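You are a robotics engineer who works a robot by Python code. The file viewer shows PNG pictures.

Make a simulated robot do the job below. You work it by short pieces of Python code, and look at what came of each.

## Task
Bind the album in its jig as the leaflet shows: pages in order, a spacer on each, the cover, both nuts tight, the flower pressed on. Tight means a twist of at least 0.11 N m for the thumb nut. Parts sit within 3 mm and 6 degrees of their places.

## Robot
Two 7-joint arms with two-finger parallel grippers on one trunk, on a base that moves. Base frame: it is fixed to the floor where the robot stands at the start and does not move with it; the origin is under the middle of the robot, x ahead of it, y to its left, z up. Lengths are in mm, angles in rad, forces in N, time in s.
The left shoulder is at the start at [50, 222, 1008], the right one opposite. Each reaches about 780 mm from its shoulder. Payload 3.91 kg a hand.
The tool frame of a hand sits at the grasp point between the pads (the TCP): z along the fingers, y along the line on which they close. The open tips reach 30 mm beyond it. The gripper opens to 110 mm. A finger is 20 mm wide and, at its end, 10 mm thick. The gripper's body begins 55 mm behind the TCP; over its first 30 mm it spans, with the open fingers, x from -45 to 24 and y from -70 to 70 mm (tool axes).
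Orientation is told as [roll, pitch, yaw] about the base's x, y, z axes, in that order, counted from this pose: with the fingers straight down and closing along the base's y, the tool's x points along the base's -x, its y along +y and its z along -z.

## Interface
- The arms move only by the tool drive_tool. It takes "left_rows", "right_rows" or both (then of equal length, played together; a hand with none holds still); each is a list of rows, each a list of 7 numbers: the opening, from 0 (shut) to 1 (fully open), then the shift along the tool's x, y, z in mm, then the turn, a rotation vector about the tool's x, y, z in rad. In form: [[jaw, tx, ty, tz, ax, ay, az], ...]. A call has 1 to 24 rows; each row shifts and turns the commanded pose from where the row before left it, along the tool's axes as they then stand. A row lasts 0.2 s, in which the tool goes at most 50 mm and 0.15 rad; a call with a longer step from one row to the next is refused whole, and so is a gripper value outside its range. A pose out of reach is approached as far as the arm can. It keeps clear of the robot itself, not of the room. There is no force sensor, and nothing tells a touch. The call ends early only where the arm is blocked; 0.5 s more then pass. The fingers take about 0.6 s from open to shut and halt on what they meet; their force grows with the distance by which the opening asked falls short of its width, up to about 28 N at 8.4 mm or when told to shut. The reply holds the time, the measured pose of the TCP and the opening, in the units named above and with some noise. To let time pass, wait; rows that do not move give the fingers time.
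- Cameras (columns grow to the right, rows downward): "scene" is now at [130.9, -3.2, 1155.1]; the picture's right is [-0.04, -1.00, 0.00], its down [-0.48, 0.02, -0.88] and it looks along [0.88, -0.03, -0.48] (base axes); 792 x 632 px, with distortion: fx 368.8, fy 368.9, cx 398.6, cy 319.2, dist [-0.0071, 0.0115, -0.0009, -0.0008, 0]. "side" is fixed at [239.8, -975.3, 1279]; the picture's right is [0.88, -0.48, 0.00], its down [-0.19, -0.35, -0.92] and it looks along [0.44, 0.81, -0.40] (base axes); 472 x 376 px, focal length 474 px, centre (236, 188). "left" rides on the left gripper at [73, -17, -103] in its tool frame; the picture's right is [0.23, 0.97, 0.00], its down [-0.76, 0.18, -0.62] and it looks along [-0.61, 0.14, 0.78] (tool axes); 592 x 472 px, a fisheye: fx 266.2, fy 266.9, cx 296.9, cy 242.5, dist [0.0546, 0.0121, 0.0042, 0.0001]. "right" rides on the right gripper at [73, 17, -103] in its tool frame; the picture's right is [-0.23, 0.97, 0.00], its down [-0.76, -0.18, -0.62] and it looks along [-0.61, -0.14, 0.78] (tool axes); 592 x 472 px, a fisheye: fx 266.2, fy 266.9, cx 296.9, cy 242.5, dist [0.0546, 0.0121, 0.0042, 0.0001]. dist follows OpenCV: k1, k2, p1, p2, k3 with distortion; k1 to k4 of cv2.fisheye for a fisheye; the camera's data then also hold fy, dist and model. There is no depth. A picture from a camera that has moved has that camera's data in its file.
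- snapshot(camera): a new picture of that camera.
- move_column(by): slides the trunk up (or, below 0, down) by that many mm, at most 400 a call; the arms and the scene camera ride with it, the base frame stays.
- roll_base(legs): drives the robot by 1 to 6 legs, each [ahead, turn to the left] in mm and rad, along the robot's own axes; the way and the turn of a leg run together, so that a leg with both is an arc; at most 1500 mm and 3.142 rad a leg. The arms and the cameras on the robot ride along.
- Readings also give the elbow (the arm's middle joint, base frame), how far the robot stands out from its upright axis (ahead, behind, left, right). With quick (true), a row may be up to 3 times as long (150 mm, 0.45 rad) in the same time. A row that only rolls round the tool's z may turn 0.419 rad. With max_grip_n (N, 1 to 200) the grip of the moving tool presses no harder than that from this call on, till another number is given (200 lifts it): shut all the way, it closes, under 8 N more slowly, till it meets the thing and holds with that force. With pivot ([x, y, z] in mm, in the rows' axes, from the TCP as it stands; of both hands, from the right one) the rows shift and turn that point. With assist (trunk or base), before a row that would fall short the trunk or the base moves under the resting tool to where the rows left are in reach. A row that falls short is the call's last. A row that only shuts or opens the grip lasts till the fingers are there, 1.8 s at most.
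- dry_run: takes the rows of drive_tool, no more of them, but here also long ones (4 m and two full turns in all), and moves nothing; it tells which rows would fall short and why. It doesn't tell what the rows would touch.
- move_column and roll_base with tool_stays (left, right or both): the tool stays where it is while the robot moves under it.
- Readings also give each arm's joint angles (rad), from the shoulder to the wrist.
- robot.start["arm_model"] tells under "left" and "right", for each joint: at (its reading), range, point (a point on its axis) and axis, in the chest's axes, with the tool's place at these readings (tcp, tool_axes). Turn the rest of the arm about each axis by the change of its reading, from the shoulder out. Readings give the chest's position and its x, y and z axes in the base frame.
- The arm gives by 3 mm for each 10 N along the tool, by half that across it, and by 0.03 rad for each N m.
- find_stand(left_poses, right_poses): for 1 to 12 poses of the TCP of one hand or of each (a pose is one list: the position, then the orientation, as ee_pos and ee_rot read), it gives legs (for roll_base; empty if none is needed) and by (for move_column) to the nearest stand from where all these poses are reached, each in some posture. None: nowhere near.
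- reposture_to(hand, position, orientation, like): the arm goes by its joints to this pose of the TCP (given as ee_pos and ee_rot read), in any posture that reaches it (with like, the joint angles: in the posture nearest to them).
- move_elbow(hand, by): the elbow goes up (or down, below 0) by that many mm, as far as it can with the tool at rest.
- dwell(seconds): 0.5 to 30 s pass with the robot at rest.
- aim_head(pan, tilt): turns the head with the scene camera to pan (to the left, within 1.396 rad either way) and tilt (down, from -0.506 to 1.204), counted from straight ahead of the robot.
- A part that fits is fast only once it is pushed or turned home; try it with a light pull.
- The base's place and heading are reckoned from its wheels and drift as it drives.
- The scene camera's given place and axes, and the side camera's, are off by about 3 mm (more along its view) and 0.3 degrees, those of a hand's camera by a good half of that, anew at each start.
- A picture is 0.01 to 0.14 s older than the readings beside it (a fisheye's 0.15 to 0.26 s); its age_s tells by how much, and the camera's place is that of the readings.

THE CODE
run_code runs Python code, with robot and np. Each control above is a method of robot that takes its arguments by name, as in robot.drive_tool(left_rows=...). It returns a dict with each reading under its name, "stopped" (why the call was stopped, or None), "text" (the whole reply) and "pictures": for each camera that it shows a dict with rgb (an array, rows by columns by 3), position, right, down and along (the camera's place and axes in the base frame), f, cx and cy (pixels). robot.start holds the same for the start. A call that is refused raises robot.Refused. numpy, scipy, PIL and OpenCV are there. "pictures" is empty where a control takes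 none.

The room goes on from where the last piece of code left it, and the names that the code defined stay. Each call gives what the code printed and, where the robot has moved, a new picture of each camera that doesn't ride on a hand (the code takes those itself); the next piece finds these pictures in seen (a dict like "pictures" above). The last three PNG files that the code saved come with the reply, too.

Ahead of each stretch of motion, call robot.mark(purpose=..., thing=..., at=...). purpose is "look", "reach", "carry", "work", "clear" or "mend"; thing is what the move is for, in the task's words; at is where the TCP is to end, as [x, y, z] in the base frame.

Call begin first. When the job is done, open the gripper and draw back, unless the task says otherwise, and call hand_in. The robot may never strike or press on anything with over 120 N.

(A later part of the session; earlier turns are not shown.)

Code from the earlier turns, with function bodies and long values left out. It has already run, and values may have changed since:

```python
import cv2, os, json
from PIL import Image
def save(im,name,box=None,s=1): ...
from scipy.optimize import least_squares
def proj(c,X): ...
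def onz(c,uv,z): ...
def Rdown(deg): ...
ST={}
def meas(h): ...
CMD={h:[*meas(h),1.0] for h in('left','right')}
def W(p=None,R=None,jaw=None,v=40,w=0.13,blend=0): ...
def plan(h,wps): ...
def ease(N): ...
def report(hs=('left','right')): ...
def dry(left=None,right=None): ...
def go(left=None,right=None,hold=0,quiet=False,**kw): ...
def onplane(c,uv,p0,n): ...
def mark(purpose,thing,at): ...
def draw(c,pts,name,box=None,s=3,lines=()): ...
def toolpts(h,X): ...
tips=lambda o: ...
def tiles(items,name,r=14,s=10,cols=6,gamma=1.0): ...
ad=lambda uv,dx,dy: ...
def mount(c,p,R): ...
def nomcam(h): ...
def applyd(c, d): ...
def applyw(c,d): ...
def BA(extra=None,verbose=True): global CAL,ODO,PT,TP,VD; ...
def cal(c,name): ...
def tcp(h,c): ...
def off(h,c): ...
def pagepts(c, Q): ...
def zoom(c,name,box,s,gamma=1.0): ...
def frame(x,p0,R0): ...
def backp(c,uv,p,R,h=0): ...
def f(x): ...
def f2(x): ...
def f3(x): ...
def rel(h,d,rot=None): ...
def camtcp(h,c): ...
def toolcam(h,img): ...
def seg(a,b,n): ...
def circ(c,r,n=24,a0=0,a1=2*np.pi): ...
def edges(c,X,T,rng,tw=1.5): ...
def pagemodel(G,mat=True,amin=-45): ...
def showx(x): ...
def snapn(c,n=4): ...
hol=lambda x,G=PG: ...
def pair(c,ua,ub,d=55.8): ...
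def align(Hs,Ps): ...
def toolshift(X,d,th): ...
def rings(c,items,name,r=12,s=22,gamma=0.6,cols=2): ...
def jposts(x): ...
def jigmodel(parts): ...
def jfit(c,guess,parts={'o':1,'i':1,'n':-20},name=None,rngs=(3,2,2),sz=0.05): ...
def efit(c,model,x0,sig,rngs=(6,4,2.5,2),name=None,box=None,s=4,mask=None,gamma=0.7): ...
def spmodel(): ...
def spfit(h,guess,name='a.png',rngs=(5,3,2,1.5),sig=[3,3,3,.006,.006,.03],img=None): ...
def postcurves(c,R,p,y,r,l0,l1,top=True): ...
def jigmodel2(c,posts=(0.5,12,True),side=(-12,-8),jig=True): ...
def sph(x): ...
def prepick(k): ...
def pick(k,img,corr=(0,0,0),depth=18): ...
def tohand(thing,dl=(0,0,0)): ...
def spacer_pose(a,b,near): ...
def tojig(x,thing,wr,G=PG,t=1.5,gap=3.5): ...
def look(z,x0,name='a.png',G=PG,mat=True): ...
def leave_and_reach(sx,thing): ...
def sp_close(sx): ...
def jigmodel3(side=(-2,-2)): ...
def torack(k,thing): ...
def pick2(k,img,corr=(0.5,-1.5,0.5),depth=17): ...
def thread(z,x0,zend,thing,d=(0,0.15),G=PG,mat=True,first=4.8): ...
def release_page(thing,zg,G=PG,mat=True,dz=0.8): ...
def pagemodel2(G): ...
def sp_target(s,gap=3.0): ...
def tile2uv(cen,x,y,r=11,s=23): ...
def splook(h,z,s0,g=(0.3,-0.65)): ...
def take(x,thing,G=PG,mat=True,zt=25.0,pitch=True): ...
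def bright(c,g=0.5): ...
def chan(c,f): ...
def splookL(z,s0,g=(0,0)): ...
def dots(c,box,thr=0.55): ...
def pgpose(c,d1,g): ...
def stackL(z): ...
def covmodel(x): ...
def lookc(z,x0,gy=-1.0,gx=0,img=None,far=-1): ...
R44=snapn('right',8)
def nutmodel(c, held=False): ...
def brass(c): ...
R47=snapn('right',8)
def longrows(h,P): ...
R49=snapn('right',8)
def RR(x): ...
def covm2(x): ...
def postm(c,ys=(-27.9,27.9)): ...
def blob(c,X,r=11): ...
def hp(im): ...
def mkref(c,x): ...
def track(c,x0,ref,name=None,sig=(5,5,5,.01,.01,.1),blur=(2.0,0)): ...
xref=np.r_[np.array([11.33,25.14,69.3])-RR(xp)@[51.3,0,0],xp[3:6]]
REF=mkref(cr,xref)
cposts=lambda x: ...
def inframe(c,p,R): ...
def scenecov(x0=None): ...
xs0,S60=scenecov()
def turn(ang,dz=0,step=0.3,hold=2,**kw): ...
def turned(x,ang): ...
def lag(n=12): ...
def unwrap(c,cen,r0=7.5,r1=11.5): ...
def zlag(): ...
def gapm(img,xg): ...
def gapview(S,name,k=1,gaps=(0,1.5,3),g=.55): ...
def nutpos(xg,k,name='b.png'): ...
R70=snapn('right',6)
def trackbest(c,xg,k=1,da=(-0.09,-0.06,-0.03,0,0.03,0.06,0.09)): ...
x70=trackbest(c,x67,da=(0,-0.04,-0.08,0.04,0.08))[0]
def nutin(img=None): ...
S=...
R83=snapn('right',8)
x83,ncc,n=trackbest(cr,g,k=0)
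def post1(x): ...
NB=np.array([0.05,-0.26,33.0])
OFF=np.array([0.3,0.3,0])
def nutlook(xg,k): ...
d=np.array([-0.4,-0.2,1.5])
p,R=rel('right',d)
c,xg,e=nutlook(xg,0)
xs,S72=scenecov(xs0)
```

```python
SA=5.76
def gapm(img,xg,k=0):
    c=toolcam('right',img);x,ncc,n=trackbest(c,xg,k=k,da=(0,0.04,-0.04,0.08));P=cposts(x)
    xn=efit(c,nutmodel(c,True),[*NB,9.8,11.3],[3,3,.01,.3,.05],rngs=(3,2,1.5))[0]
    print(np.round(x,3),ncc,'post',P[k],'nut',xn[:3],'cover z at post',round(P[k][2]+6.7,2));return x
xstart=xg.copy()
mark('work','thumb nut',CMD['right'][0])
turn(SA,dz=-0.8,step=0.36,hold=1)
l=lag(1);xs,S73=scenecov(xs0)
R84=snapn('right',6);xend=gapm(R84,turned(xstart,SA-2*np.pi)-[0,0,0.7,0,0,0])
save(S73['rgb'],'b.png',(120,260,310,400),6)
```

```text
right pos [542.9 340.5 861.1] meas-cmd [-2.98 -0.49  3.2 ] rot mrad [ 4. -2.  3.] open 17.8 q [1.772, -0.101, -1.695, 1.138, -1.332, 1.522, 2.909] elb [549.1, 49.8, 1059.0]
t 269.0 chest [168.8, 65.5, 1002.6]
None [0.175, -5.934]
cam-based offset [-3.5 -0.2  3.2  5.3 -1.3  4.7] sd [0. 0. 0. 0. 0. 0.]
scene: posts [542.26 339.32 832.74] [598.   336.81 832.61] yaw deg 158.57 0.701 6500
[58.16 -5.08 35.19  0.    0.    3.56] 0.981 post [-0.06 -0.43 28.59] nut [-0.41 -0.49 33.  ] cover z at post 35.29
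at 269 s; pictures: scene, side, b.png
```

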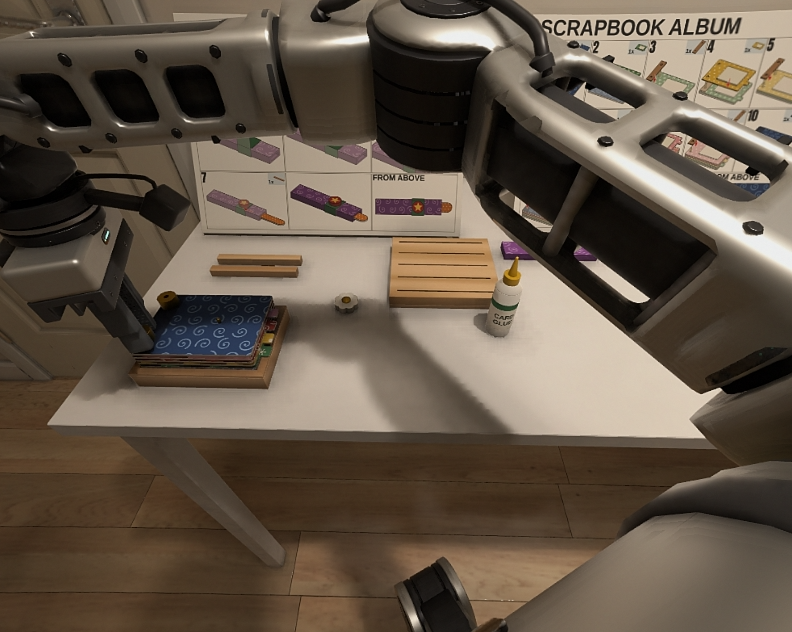

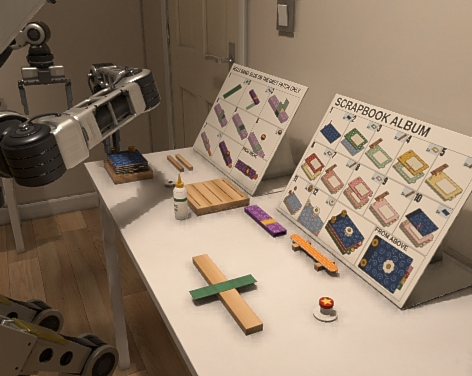

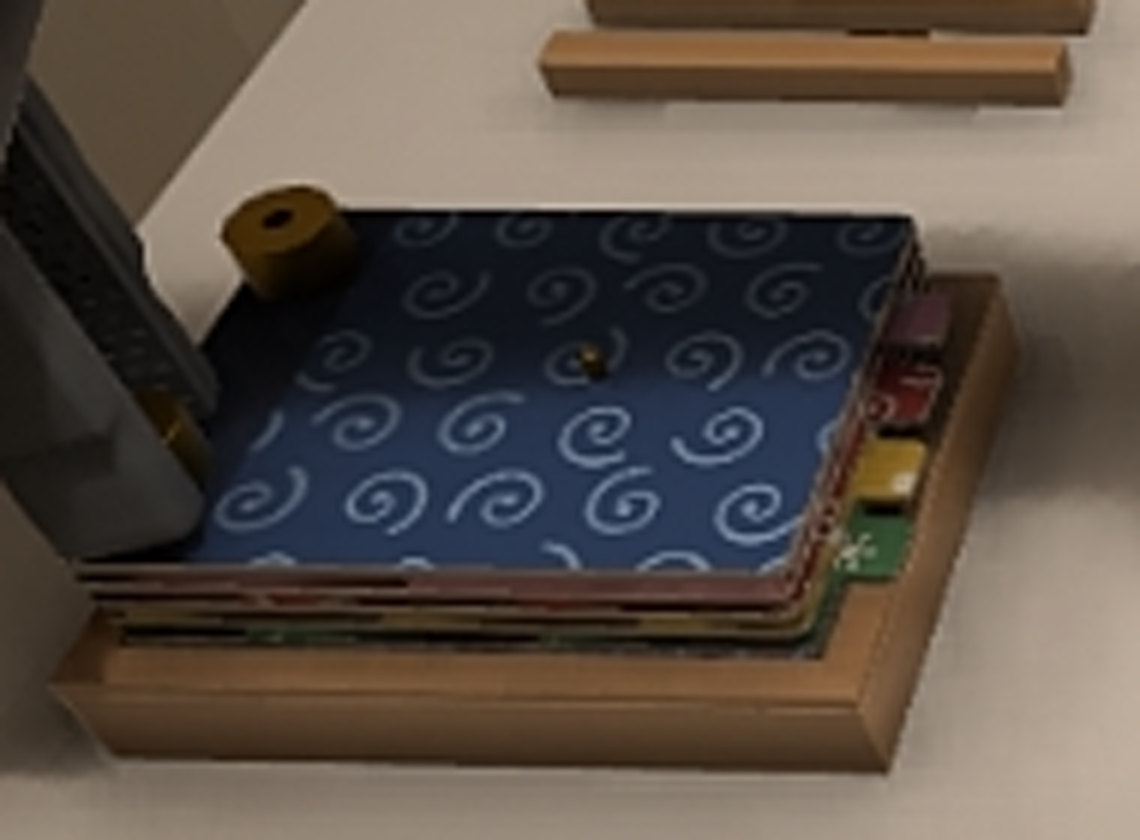

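```python
def windback(lift,gap):
    global xstart
    p,R=rel('right',[0,0,-lift])
    go(right=[W(p,jaw=30/110)],hold=1,quiet=True)
    turn(-SA,step=0.41)
    img=snapn('right',6);c=toolcam('right',img)
    best=None
    for dx,dy in((0,0),(1.5,1.5),(-1.5,1.5),(1.5,-1.5),(-1.5,-1.5)):
        r=track(c,xstart+[dx,dy,0,0,0,0],REF,blur=(3,2,0))
        if best is None or r[1]>best[1]:best=r
        if r[1]>0.95:break
    x,ncc,n=best;assert ncc>0.95;xstart=x;P=cposts(x)[0];z=P[2]+6.7-gap
    xn=efit(c,nutmodel(c),[*(P+OFF)[:2],z,9.75,11.3],[3,3,.01,.2,.01],rngs=(3,2,1.5),name='b.png',s=8,box=(250,150,350,245))
    print('post',P,'cover z',round(P[2]+6.7,2),'nut',xn,'x_nut-x_post',round(xn[0][0]-P[0],2))
    assert xn[2]>0.8
    return xn[0][:3]
def regrip(n,F=24):
    e=n-[0,-0.3,33.0];assert np.abs(e).max()<3.5
    p,R=rel('right',[0.8*e[0],0.6*e[1],np.clip(e[2],-1,1.2)])
    go(right=[W(p,jaw=0)],hold=2,max_grip_n=F)
gap=3.3-0.73;lift=2.0
for s_ in range(3):
    n=windback(lift,gap);xs,S74=scenecov(xs0);gapview(S74,'a.png',k=0,gaps=(gap-.7,gap,gap+.7))
    regrip(n)
    turn(SA,dz=1.4,step=0.38,hold=0);l=lag(1);xs,S75=scenecov(xs0);print('nut in hand',nutin(),'-----')
    gap-=0.73;lift=0.9
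    if abs(xs[5]-xs0[5])>0.03 or (zlag()+l[5])/2>8.5: break
print(s_,gap)
```

```text
right pos [544.6 341.1 860.1] meas-cmd [-1.28  0.11  0.2 ] rot mrad [1. 5. 5.] open 29.8 q [1.653, -0.099, -1.52, 1.126, -1.51, 1.642, -2.843] elb [553.2, 51.7, 1026.5]
t 273.3 chest [168.8, 65.6, 1002.6]
None [5.934, -0.175]
post [-0.3   0.27 27.95] cover z 34.65 nut (array([-0.46,  0.55, 32.08,  9.8 , 11.3 ]), 0.09839312678702469, 1.0) x_nut-x_post -0.16
scene: posts [542.34 339.31 832.75] [598.08 336.79 832.63] yaw deg 158.58 0.694 6492
right pos [543.4 340.1 861.3] meas-cmd [-2.06 -1.36  0.48] rot mrad [ 1. -3.  3.] open 19.0 q [1.658, -0.101, -1.522, 1.134, -1.513, 1.642, -2.833] elb [553.5, 53.2, 1028.7]
t 274.2 chest [168.9, 65.6, 1002.6]
right pos [544.6 341.1 861.3] meas-cmd [-0.86 -0.36  1.88] rot mrad [ 0. -1.  1.] open 18.9 q [1.77, -0.106, -1.703, 1.129, -1.326, 1.518, 2.908] elb [547.3, 50.4, 1060.1]
t 278.0 chest [169.0, 65.2, 1004.9]
None [0.175, -5.934]
cam-based offset [-1.  -0.2  1.5  0.7  0.3 -0.2] sd [0. 0. 0. 0. 0. 0.]
scene: posts [542.71 339.33 832.76] [598.45 336.87 832.6 ] yaw deg 158.53 0.691 6524
nut in hand [ 0.42 -0.32] -----
right pos [542.3 341.6 858.8] meas-cmd [-3.16  0.14 -1.52] rot mrad [1. 2. 2.] open 29.8 q [1.651, -0.103, -1.527, 1.127, -1.511, 1.635, -2.836] elb [552.0, 53.2, 1029.8]
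t 282.6 chest [169.1, 65.3, 1004.9]
None [5.934, -0.175]
post [ 0.94 -1.74 27.63] cover z 34.33 nut (array([ 0.79, -1.54, 32.49,  9.81, 11.3 ]), 0.08476409751266216, 0.9782608695652174) x_nut-x_post -0.15
scene: posts [542.75 339.35 832.81] [598.5  336.91 832.62] yaw deg 158.51 0.685 6524
right pos [545.2 340.3 861.4] meas-cmd [-0.86 -0.39  0.57] rot mrad [1. 2. 3.] open 19.0 q [1.653, -0.098, -1.527, 1.134, -1.511, 1.637, -2.838] elb [551.4, 55.7, 1029.2]
t 283.5 chest [169.1, 65.4, 1004.9]
right pos [543.9 339.2 860.1] meas-cmd [-2.16 -1.49  0.67] rot mrad [-1.  3.  1.] open 18.9 q [1.756, -0.103, -1.686, 1.131, -1.344, 1.531, 2.908] elb [548.8, 53.3, 1058.1]
t 287.3 chest [168.9, 65.3, 1004.8]
None [0.175, -5.934]
cam-based offset [-3.4 -0.4  1.3  1.5  4.3  0.1] sd [0. 0. 0. 0. 0. 0.]
scene: posts [542.75 339.09 832.77] [598.48 336.36 832.6 ] yaw deg 158.8 0.689 6518
nut in hand [ 0.17 -0.31] -----
right pos [542.  341.1 861. ] meas-cmd [-4.06  0.41  0.67] rot mrad [3. 1. 6.] open 30.0 q [1.651, -0.098, -1.522, 1.138, -1.515, 1.639, -2.834] elb [553.4, 53.2, 1030.4]
t 291.8 chest [169.1, 65.3, 1004.9]
None [6.109, -0.175]
post [-0.01 -1.73 29.1 ] cover z 35.8 nut (array([-0.15, -1.54, 34.69,  9.79, 11.3 ]), 0.10809855473862115, 1.0) x_nut-x_post -0.14
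scene: posts [542.74 339.12 832.77] [598.47 336.42 832.64] yaw deg 158.77 0.682 6531
right pos [543.7 340.4 860.4] meas-cmd [-3.11 -0.25  1.27] rot mrad [ 1. -0.  5.] open 17.9 q [1.649, -0.098, -1.524, 1.134, -1.517, 1.637, -2.838] elb [553.8, 54.0, 1027.0]
t 292.5 chest [168.9, 65.2, 1004.9]
right pos [543.4 340.2 858.9] meas-cmd [-3.41 -0.45  1.17] rot mrad [5. 1. 1.] open 17.9 q [1.745, -0.099, -1.67, 1.136, -1.363, 1.536, 2.915] elb [555.1, 52.1, 1053.1]
t 296.3 chest [168.9, 65.2, 1004.9]
None [0.0, -5.934]
cam-based offset [-3.4  0.3  2.2  4.   4.  -0.6] sd [0. 0. 0. 0. 0. 0.]
scene: posts [542.66 338.83 832.75] [598.4  336.28 832.61] yaw deg 158.62 0.69 6518
nut in hand [ 0.27 -0.34] -----
2 0.3799999999999999
at 296 s; pictures: scene, side, b.png, a.png
```

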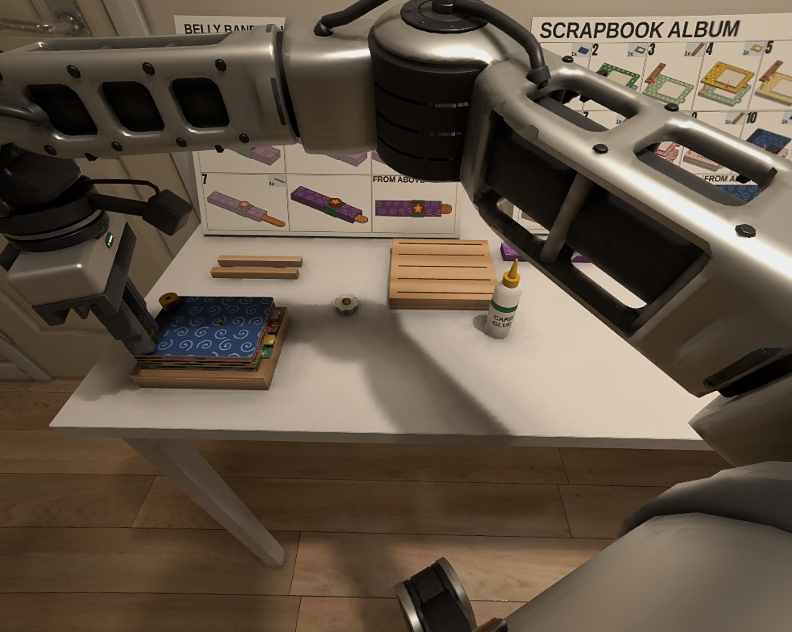

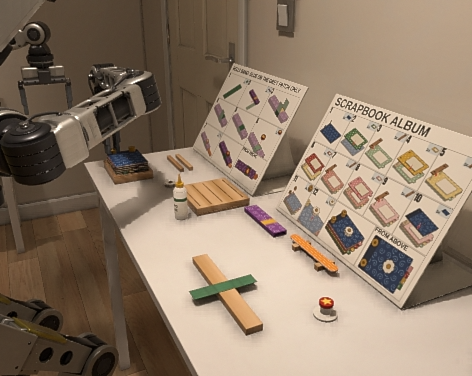

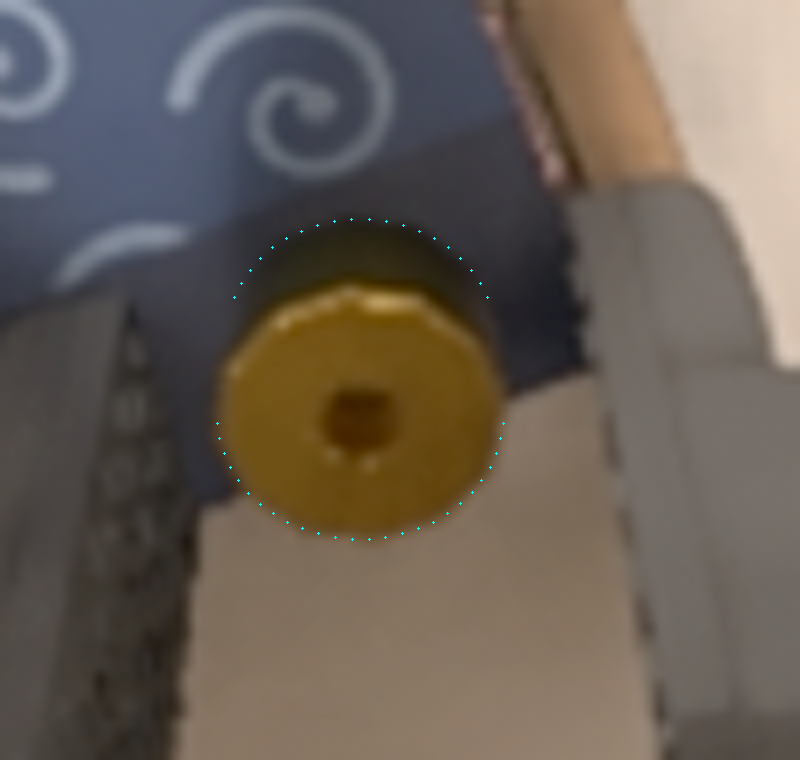

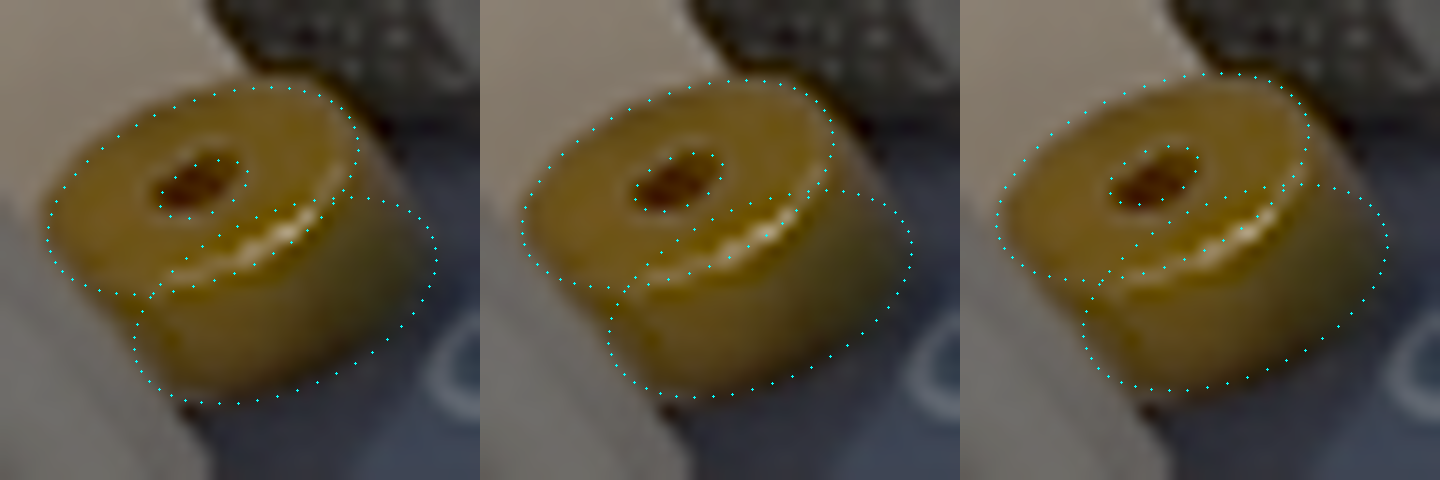

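```python
n=windback(0.9,gap);xs,S76=scenecov(xs0);gapview(S76,'a.png',k=0,gaps=(-0.3,0.4,1.1))
regrip(n);n0=nutin();print('nut in hand',n0)
tot=0;hits=0
for a_ in(2.3,0.7,0.7,0.7,0.68,0.68):
    turn(a_,dz=0.25*a_,step=0.33,hold=0);tot+=a_
    l=lag(1);xs,S77=scenecov(xs0);print('tot',round(tot,2),'nut in hand',nutin(),'-----')
    hits=hits+1 if (zlag()+l[5])/2>5.5 else 0
    if abs(xs[5]-xs0[5])>0.03 or hits>=2: break
R85=snapn('right',6);save(bright(R85,.7)['rgb'],'c.png',(215,100,415,245),5)
```

```text
right pos [545.3 340.8 858.7] meas-cmd [-1.51  0.15  0.07] rot mrad [1. 4. 0.] open 29.9 q [1.646, -0.094, -1.522, 1.134, -1.517, 1.635, -2.836] elb [553.1, 53.6, 1030.2]
t 300.7 chest [169.1, 65.3, 1004.9]
None [5.934, -0.175]
post [ 0.32  0.56 26.66] cover z 33.36 nut (array([ 0.19,  0.77, 32.98,  9.79, 11.3 ]), 0.08316755343551208, 0.9782608695652174) x_nut-x_post -0.13
scene: posts [542.76 338.87 832.79] [598.5  336.32 832.63] yaw deg 158.61 0.687 6505
right pos [545.9 340.3 858.3] meas-cmd [-0.25 -0.33 -0.36] rot mrad [0. 2. 2.] open 18.7 q [1.646, -0.096, -1.524, 1.136, -1.517, 1.635, -2.834] elb [553.1, 53.6, 1030.2]
t 301.9 chest [168.9, 65.3, 1004.9]
nut in hand [ 0.2  -0.32]
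right pos [544.1 338.8 858.1] meas-cmd [-2.05 -1.83  0.02] rot mrad [ 0. -4.  1.] open 18.7 q [1.672, -0.093, -1.562, 1.145, -1.484, 1.611, -0.531] elb [556.1, 51.9, 1033.8]
t 304.1 chest [169.1, 65.3, 1004.9]
None [3.491, -2.443]
cam-based offset [-2.  -1.5  1.3 -0.1 -6.   2.4] sd [0. 0. 0. 0. 0. 0.]
scene: posts [542.52 338.6  832.74] [598.27 336.25 832.62] yaw deg 158.41 0.692 6505
tot 2.3 nut in hand [ 0.4  -0.32] -----
right pos [543.1 339.7 858. ] meas-cmd [-3.05 -0.93  0.09] rot mrad [ 4. -0.  2.] open 18.0 q [1.679, -0.094, -1.576, 1.145, -1.466, 1.599, 0.168] elb [554.5, 48.4, 1039.1]
t 305.2 chest [169.0, 65.2, 1004.9]
None [2.793, -3.142]
cam-based offset [-3.6 -2.6  1.4 -1.2 -2.6  3.6] sd [0. 0. 0. 0. 0. 0.]
scene: posts [541.78 338.52 832.73] [597.54 336.28 832.59] yaw deg 158.3 0.679 6534
tot 3.0 nut in hand [ 0.39 -0.  ] -----
right pos [543.4 339.5 857.7] meas-cmd [-2.75 -1.13 -0.03] rot mrad [ 4. -2.  9.] open 18.8 q [1.691, -0.093, -1.595, 1.145, -1.447, 1.585, 0.862] elb [556.0, 52.4, 1041.3]
t 306.3 chest [169.1, 65.3, 1004.8]
None [2.094, -3.84]
cam-based offset [-3.6 -1.4  0.2  2.2 -0.2  7.3] sd [0. 0. 0. 0. 0. 0.]
scene: posts [541.96 338.61 832.75] [597.71 336.25 832.63] yaw deg 158.42 0.682 6523
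tot 3.7 nut in hand [-0.89 -1.15] -----
right pos [543.4 339.8 857.5] meas-cmd [-2.75 -0.83 -0.06] rot mrad [ 3. -4.  9.] open 18.3 q [1.705, -0.094, -1.616, 1.147, -1.428, 1.569, 1.559] elb [552.8, 53.0, 1045.3]
t 307.4 chest [169.0, 65.3, 1004.9]
None [1.396, -4.538]
cam-based offset [-3.  -1.1  1.9  4.3 -2.1  9. ] sd [0. 0. 0. 0. 0. 0.]
scene: posts [542.67 339.04 832.75] [598.41 336.35 832.65] yaw deg 158.76 0.673 6470
tot 4.4 nut in hand [-0.18 -0.72] -----
at 307 s; pictures: scene, side, b.png, a.png, c.png
```

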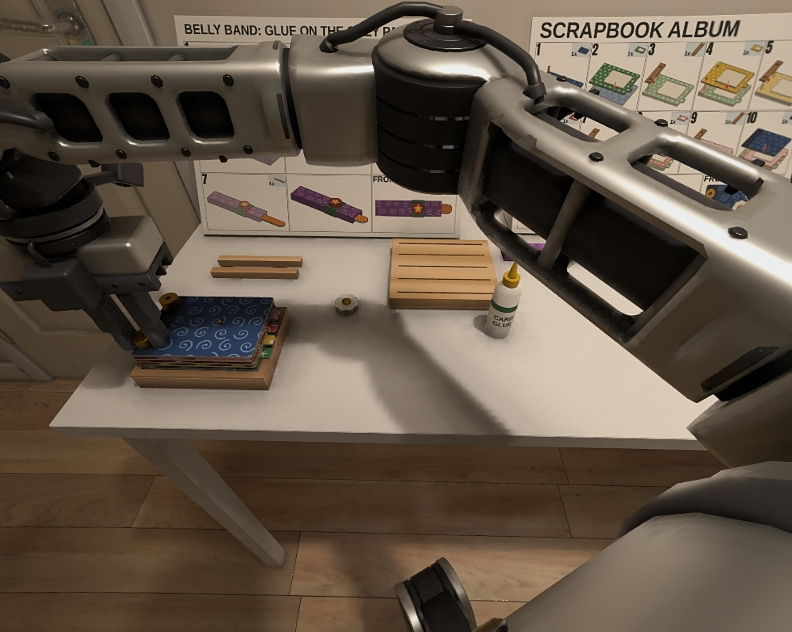

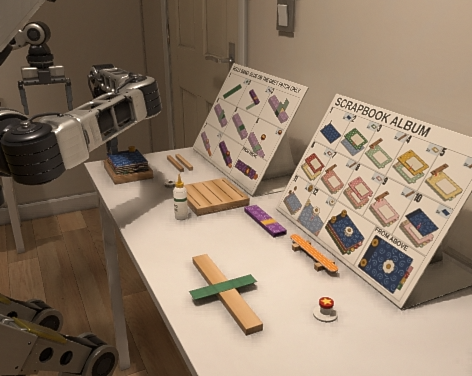

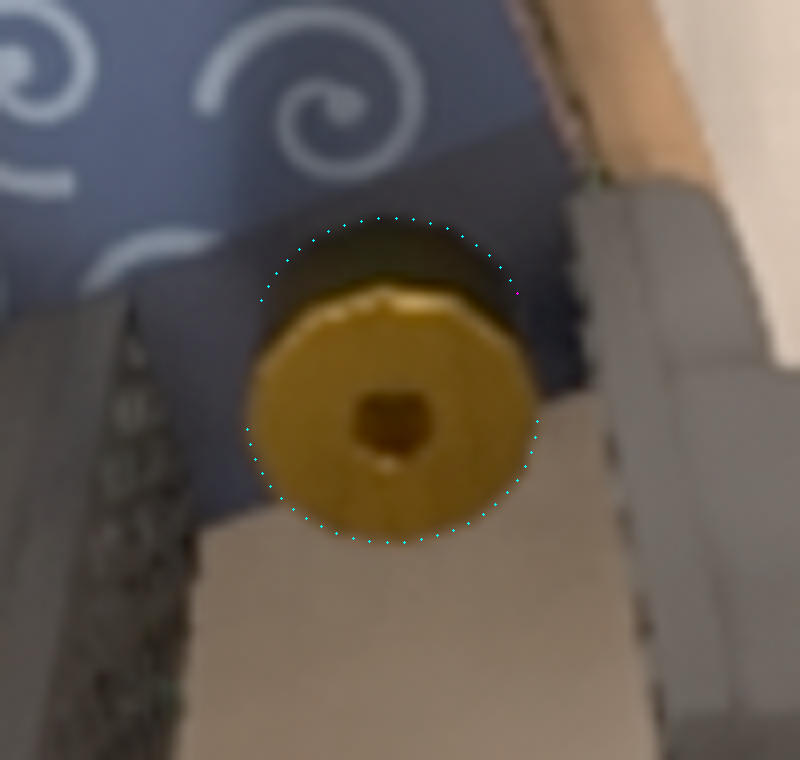

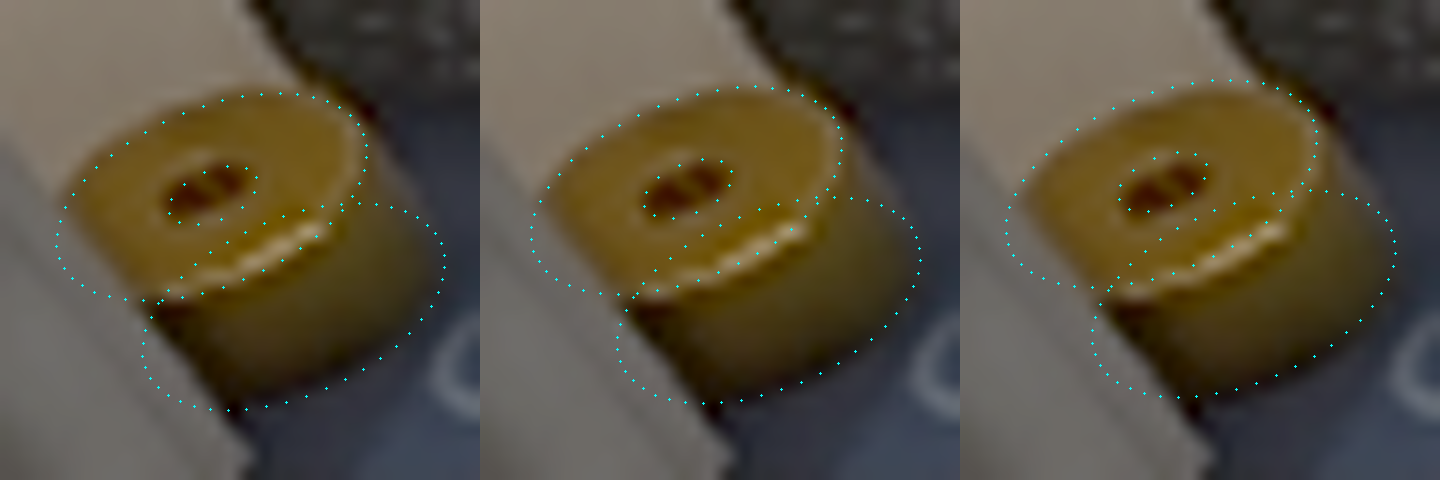

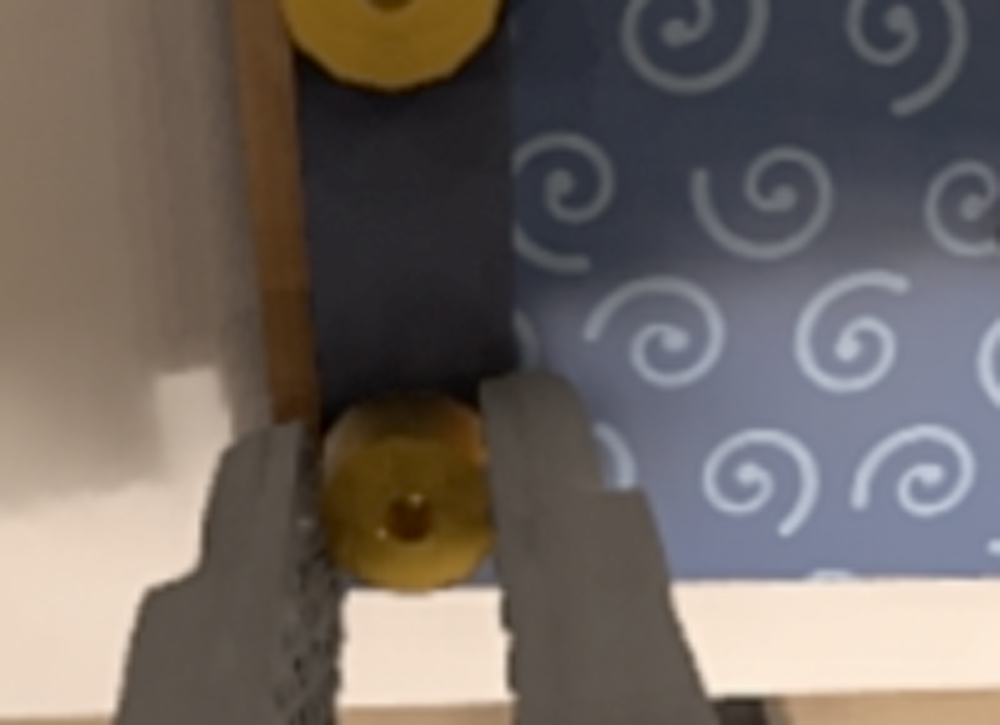

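```python
def crop(im,box,s,g=0.8):
    return cv2.resize((255*(im[box[1]:box[3],box[0]:box[2]]/255.)**g).astype(np.uint8),None,fx=s,fy=s,interpolation=cv2.INTER_CUBIC)
Sx=snapn('scene',8);D_=snapn('side',12)
Image.fromarray(np.hstack([crop(R83['rgb'],(45,22,97,74),9),crop(R49['rgb'],(72,0,124,52),9),crop(Sx['rgb'],(326,285,365,324),12)])).save('a.png')
Image.fromarray(np.hstack([crop(R44['rgb'],(470,90,592,260),5),crop(R47['rgb'],(470,90,592,260),5)])).save('b.png')
Image.fromarray(np.hstack([crop(S['rgb'],(695,172,780,237),9),crop(D_['rgb'],(355,228,420,293),9)])).save('c.png')
```

```text
at 307 s; pictures: a.png, b.png, c.png
```

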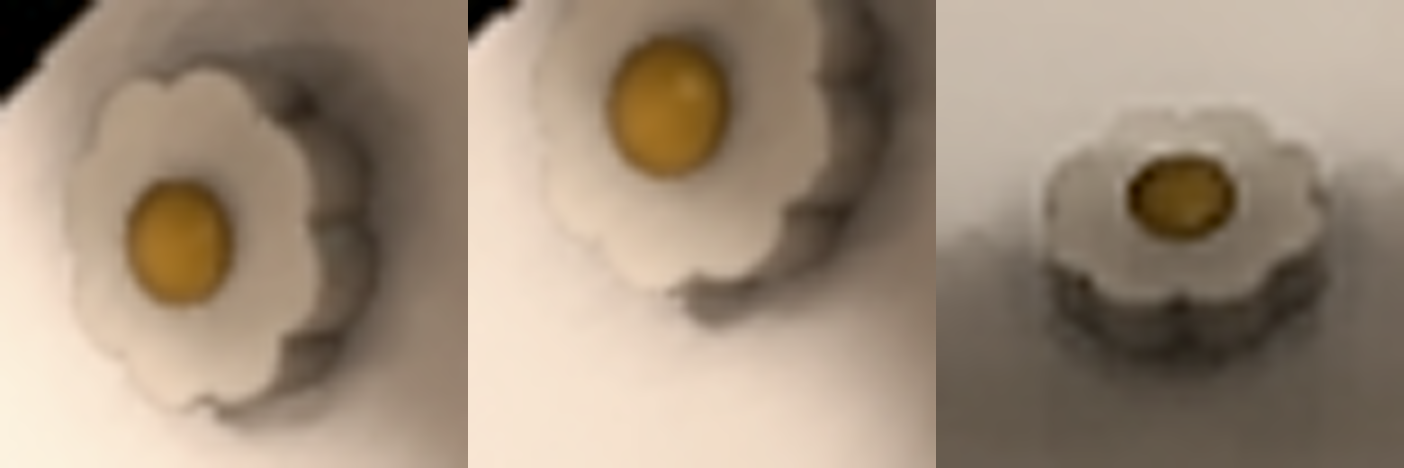

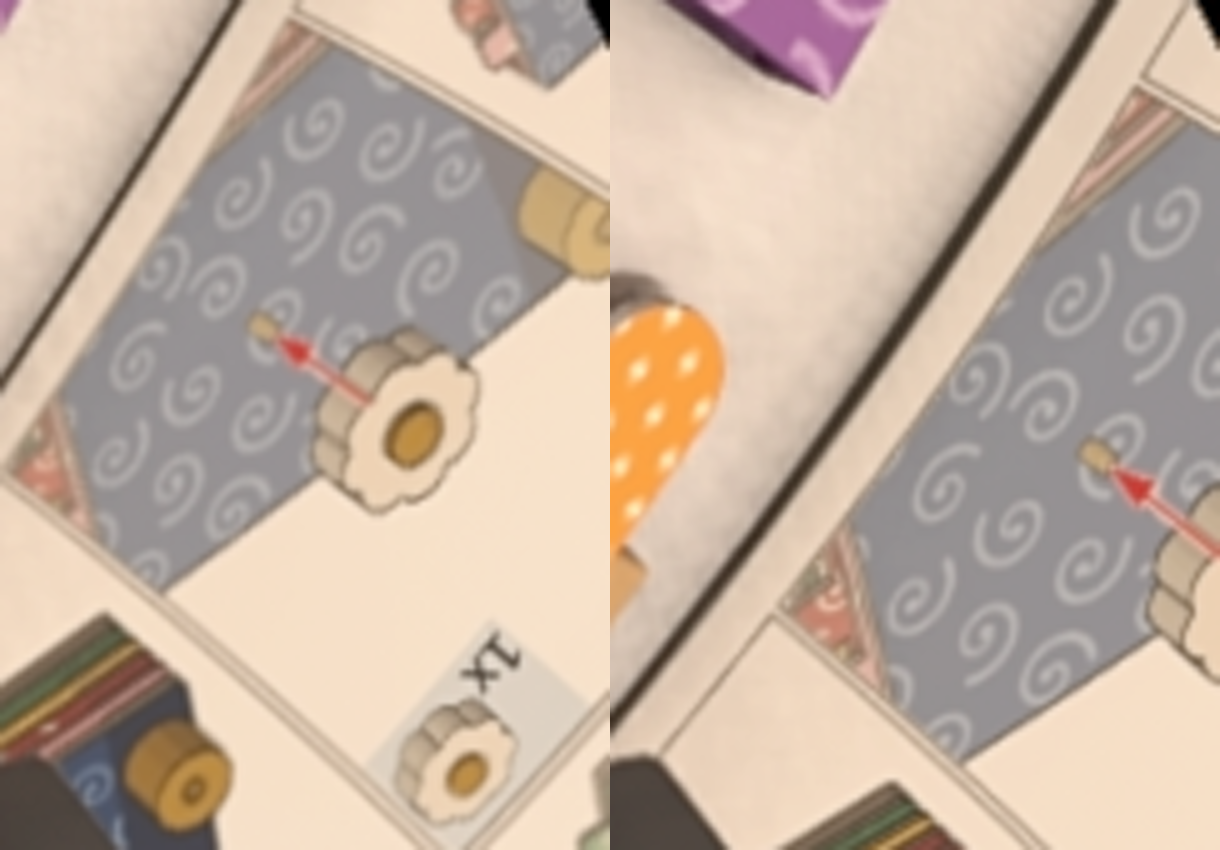

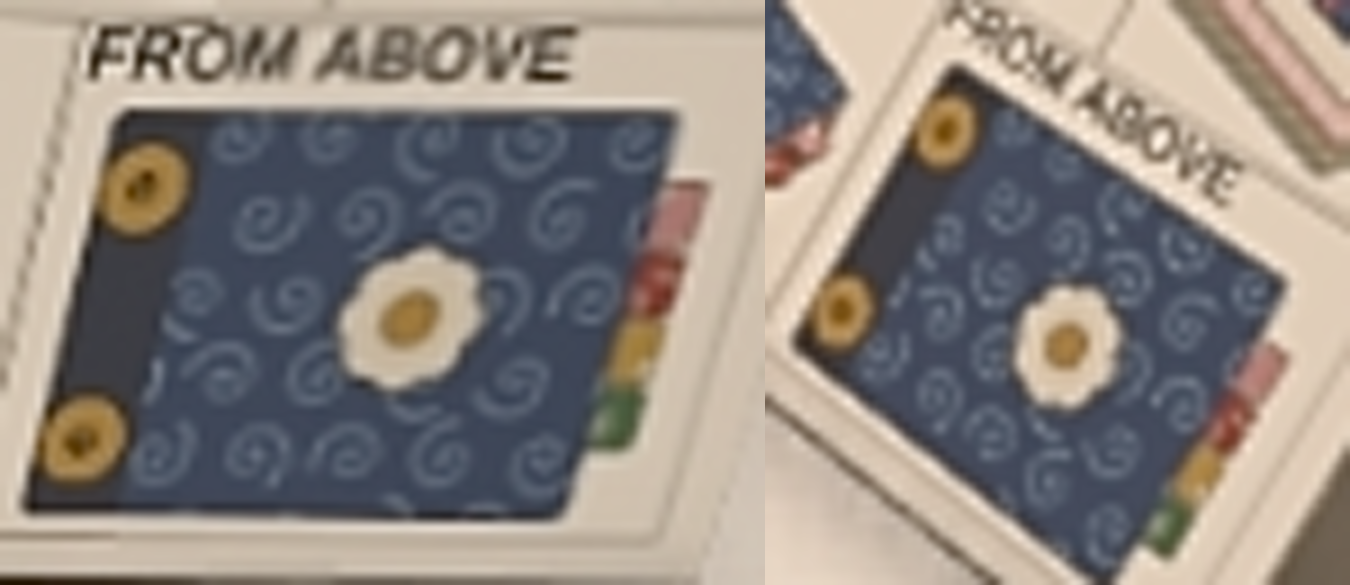

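```python
RF=Rdown(-129)
p,R=rel('right',[0,0,-0.5]);p0=p.copy()
mark('clear','thumb nut',p0+[0,0,45])
go(right=[W(p,jaw=32/110)],hold=1,quiet=True)
PFL=np.array([643.0,142.8,789])
wr=[W(p0+[0,0,48],v=25,blend=22),W([638,155,895],RF,jaw=48/110,v=45,blend=30),W([PFL[0],PFL[1],842],v=22)]
dry(right=wr)
mark('reach','flower',[PFL[0],PFL[1],811])
go(right=wr,hold=2)
R90=snapn('right',8);cr=toolcam('right',R90);save(R90['rgb'],'b.png',None,2)
pm,Rm_=meas('right');f0=Rm_.T@(PFL-pm);print(f0)
tiles([(cr,proj(cr,f0))],'a.png',r=42,s=12,cols=1,gamma=0.8)
S=snapn('scene');save(S['rgb'],'c.png',(120,280,310,400),6)
```

```text
rows 12
every row is in reach
right pos [641.6 143.2 841.5] meas-cmd [-1.4  0.4 -0.5] rot mrad [-2. -1.  2.] open 47.4 q [1.641, 0.597, -1.58, 1.676, -1.511, 1.597, 0.62] elb [604.7, -142.5, 1021.9]
t 311.1 chest [169.1, 65.3, 1004.9]
[ 0.62  1.24 52.5 ]
at 311 s; pictures: scene, side, b.png, a.png, c.png
```

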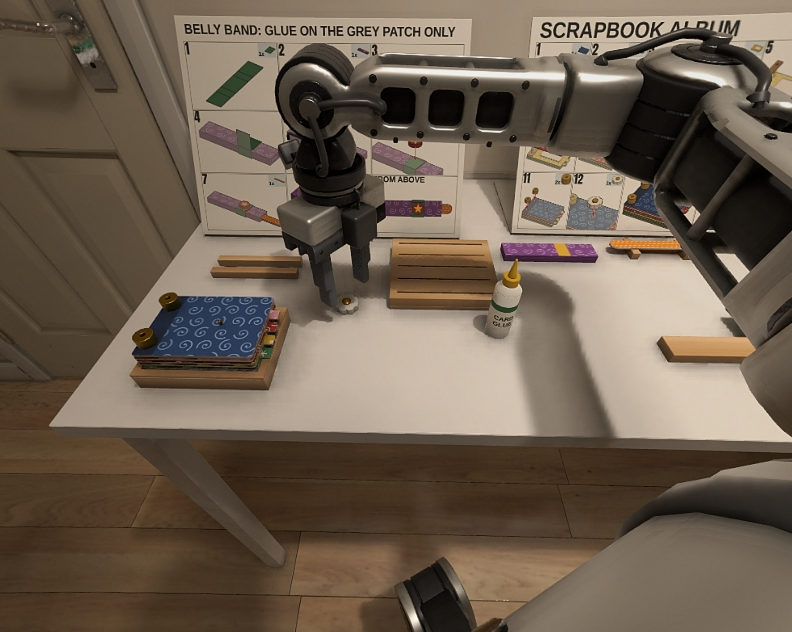

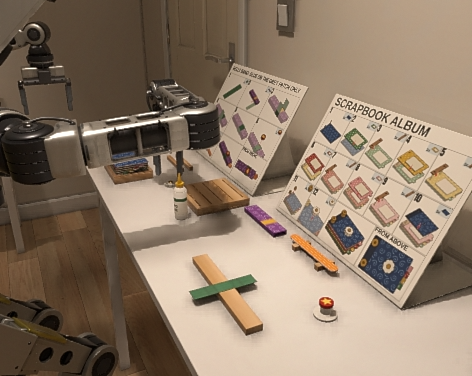

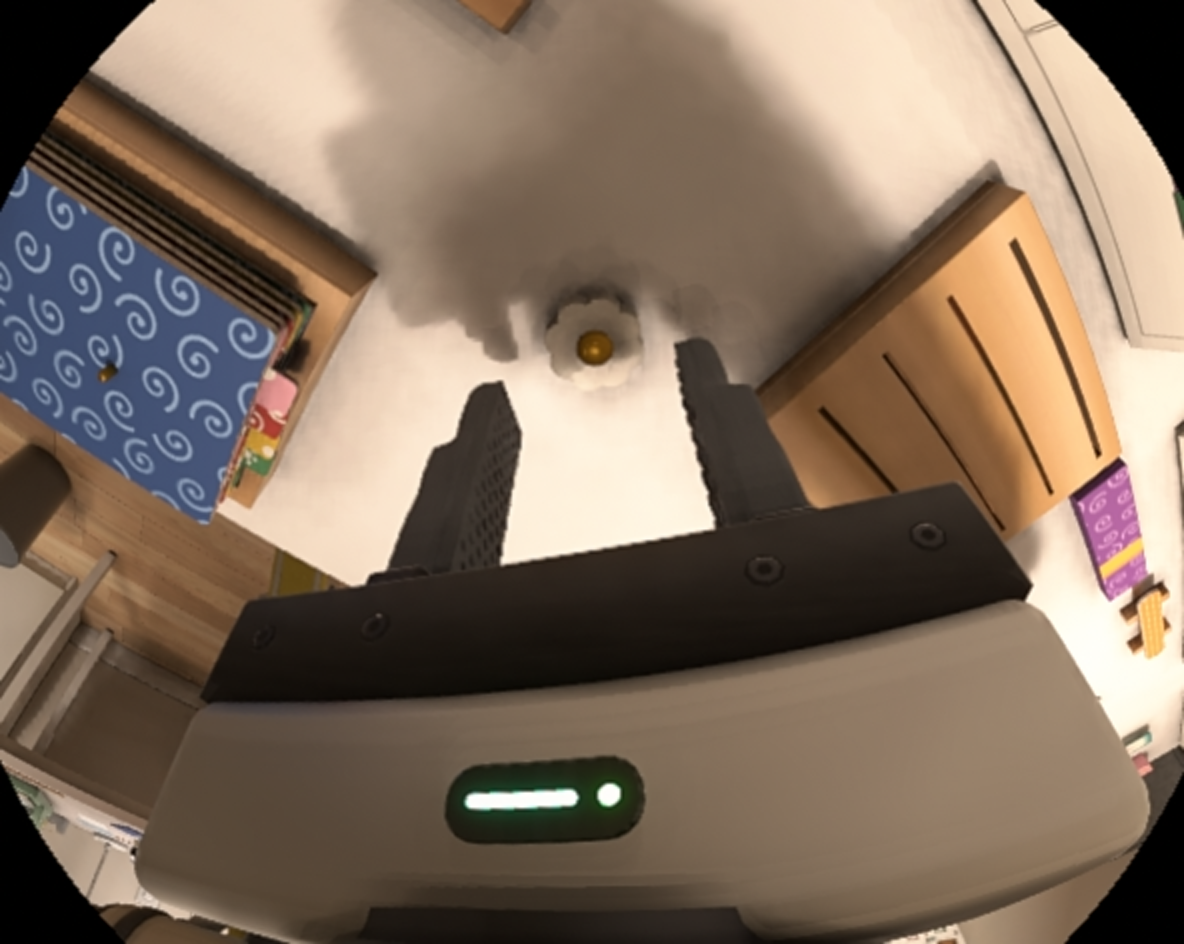

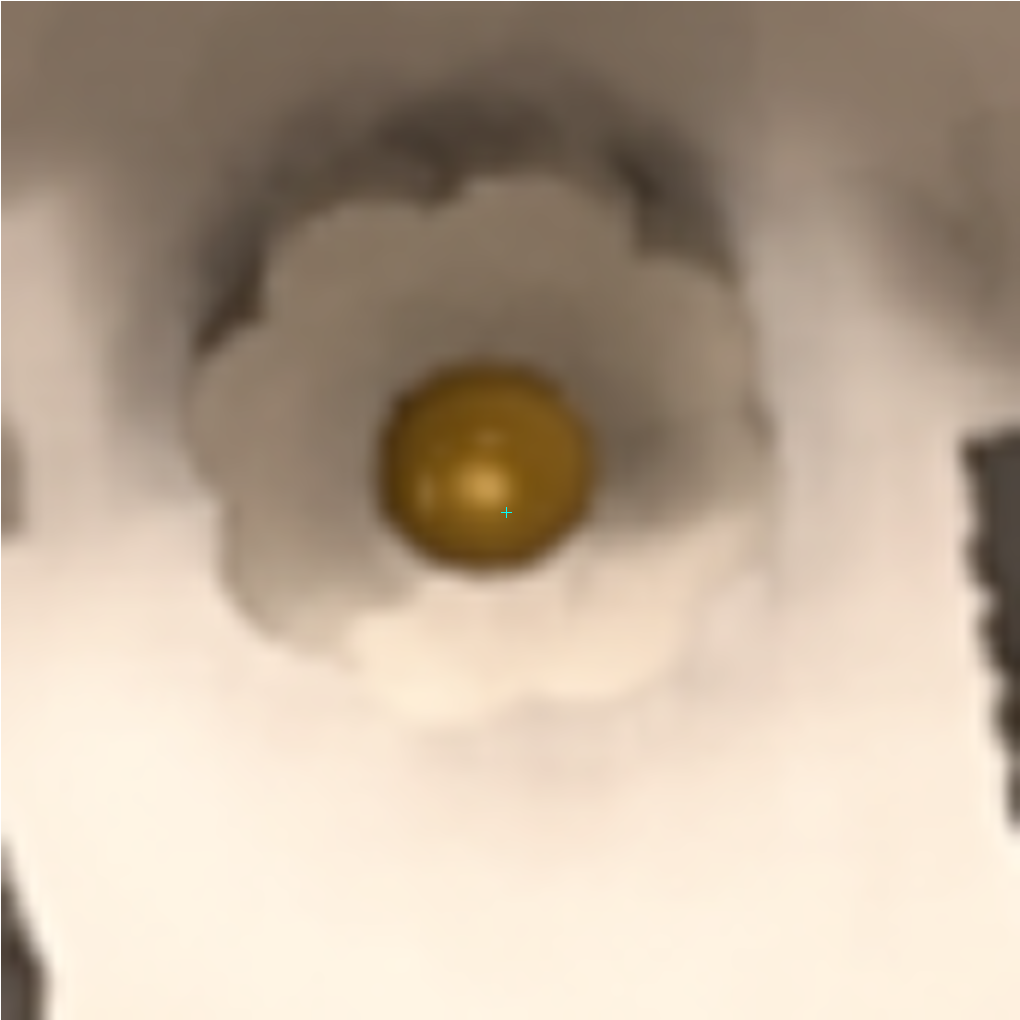

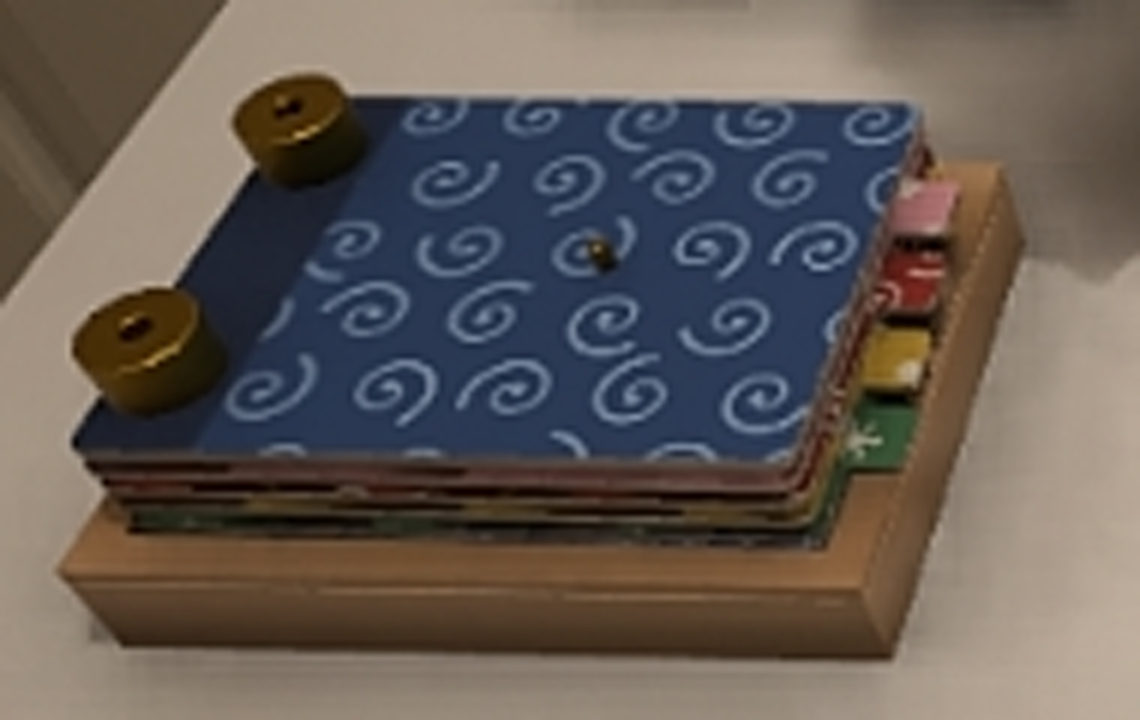

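```python
def flowerpts(x,ks=range(8),dz=0,n=7,half=0.75):
    # x: cx,cy,ztop,phase(petal 0),Rc,rp
    S=[circ(np.array([x[0]+x[4]*np.cos(a),x[1]+x[4]*np.sin(a),x[2]+dz]),x[5],n,a-half,a+half*(n+1)/(n-1)) for a in x[3]+np.pi/4*np.array(list(ks))]
    return np.vstack([a for a,b in S]),np.vstack([b for a,b in S])
u0=np.round(proj(cr,f0)).astype(int)-42
N=[np.array(u0)+(np.array(t)+.5)/12-.5 for t in((435,208),(640,252),(748,410),(530,695),(352,650),(218,500),(262,318))]
for z in(53,54,55):
    Q=np.array([onz(cr,u,z) for u in N]);s=least_squares(lambda y:np.hypot(Q[:,0]-y[0],Q[:,1]-y[1])-y[2],[0,0,13]).x
    print(z,s,np.round(np.degrees(np.arctan2(Q[:,1]-s[1],Q[:,0]-s[0])),1))
cb=bright(cr,.8)
xf=efit(cb,flowerpts,[s[0]+.45,s[1]+.1,54,np.radians(22.5),10.3,5.0],[2,2,.01,.2,2,2],rngs=(3,2,1.5),name='a.png',s=12);print(xf,np.degrees(xf[0][3]));xf=xf[0]
# scene overlay for height
csn=inframe(cal(Sx,'scene'),pm,Rm_);T=[]
for h in(7,8.5,10):
    zt=62.1-h;cc=np.array(cr['position']);k=(zt-cc[2])/(54-cc[2]);y=np.array(xf);y[:3]=cc+(xf[:3]-cc)*k;y[4:]*=k
    u=proj(csn,y[:3]);uu=np.round(u).astype(int)-17;im=crop(Sx['rgb'],(uu[0],uu[1],uu[0]+34,uu[1]+34),14)
    for X in(flowerpts(y)[0],flowerpts(y,dz=h)[0]):
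        for a in (proj(csn,X)-uu+.5)*14-.5: cv2.circle(im,(int(round(a[0])),int(round(a[1]))),1,(0,255,255),-1)
    T.append(im)
Image.fromarray(np.hstack(T)).save('b.png')
# stud
obs=[]
for I,x in((R49,xref),(R83,x83),(R70,x70),(R84,xend)):
    c_=inframe(toolcam('right',I),x[:3],RR(x));obs.append(c_)
rings_=[]
def studrings(S_,h,r,name):
    T=[]
    for c_ in obs:
        u=proj(c_,S_-[0,0,h/2]);uu=np.round(u).astype(int)-10;im=crop(c_['rgb'],(uu[0],uu[1],uu[0]+21,uu[1]+21),16,.7);im2=im.copy()
        for X,col in((circ(S_,r,24)[0],(0,255,255)),(circ(S_-[0,0,h],r,24)[0],(255,0,0))):
            for a in (proj(c_,X)-uu+.5)*16-.5: cv2.circle(im2,(int(round(a[0])),int(round(a[1]))),1,col,-1)
        T.append(np.vstack([im,im2]))
    Image.fromarray(np.hstack(T)).save(name)
studrings(np.array([-16.5,0,0]),5,2,'c.png')
```

```text
53 [ 3.73  0.83 14.05] [   2.8   47.6   91.7 -176.6 -134.3  -86.2  -42.1]
54 [ 3.3   0.73 14.14] [   2.8   47.6   91.7 -176.6 -134.3  -86.2  -42.1]
55 [ 2.88  0.64 14.23] [   2.8   47.6   91.7 -176.6 -134.3  -86.2  -42.1]
(array([ 3.22,  0.69, 54.  ,  0.43, 10.17,  6.03]), 0.17789212170510227, 0.875) 24.738403203057985
at 311 s; pictures: a.png, b.png, c.png
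```

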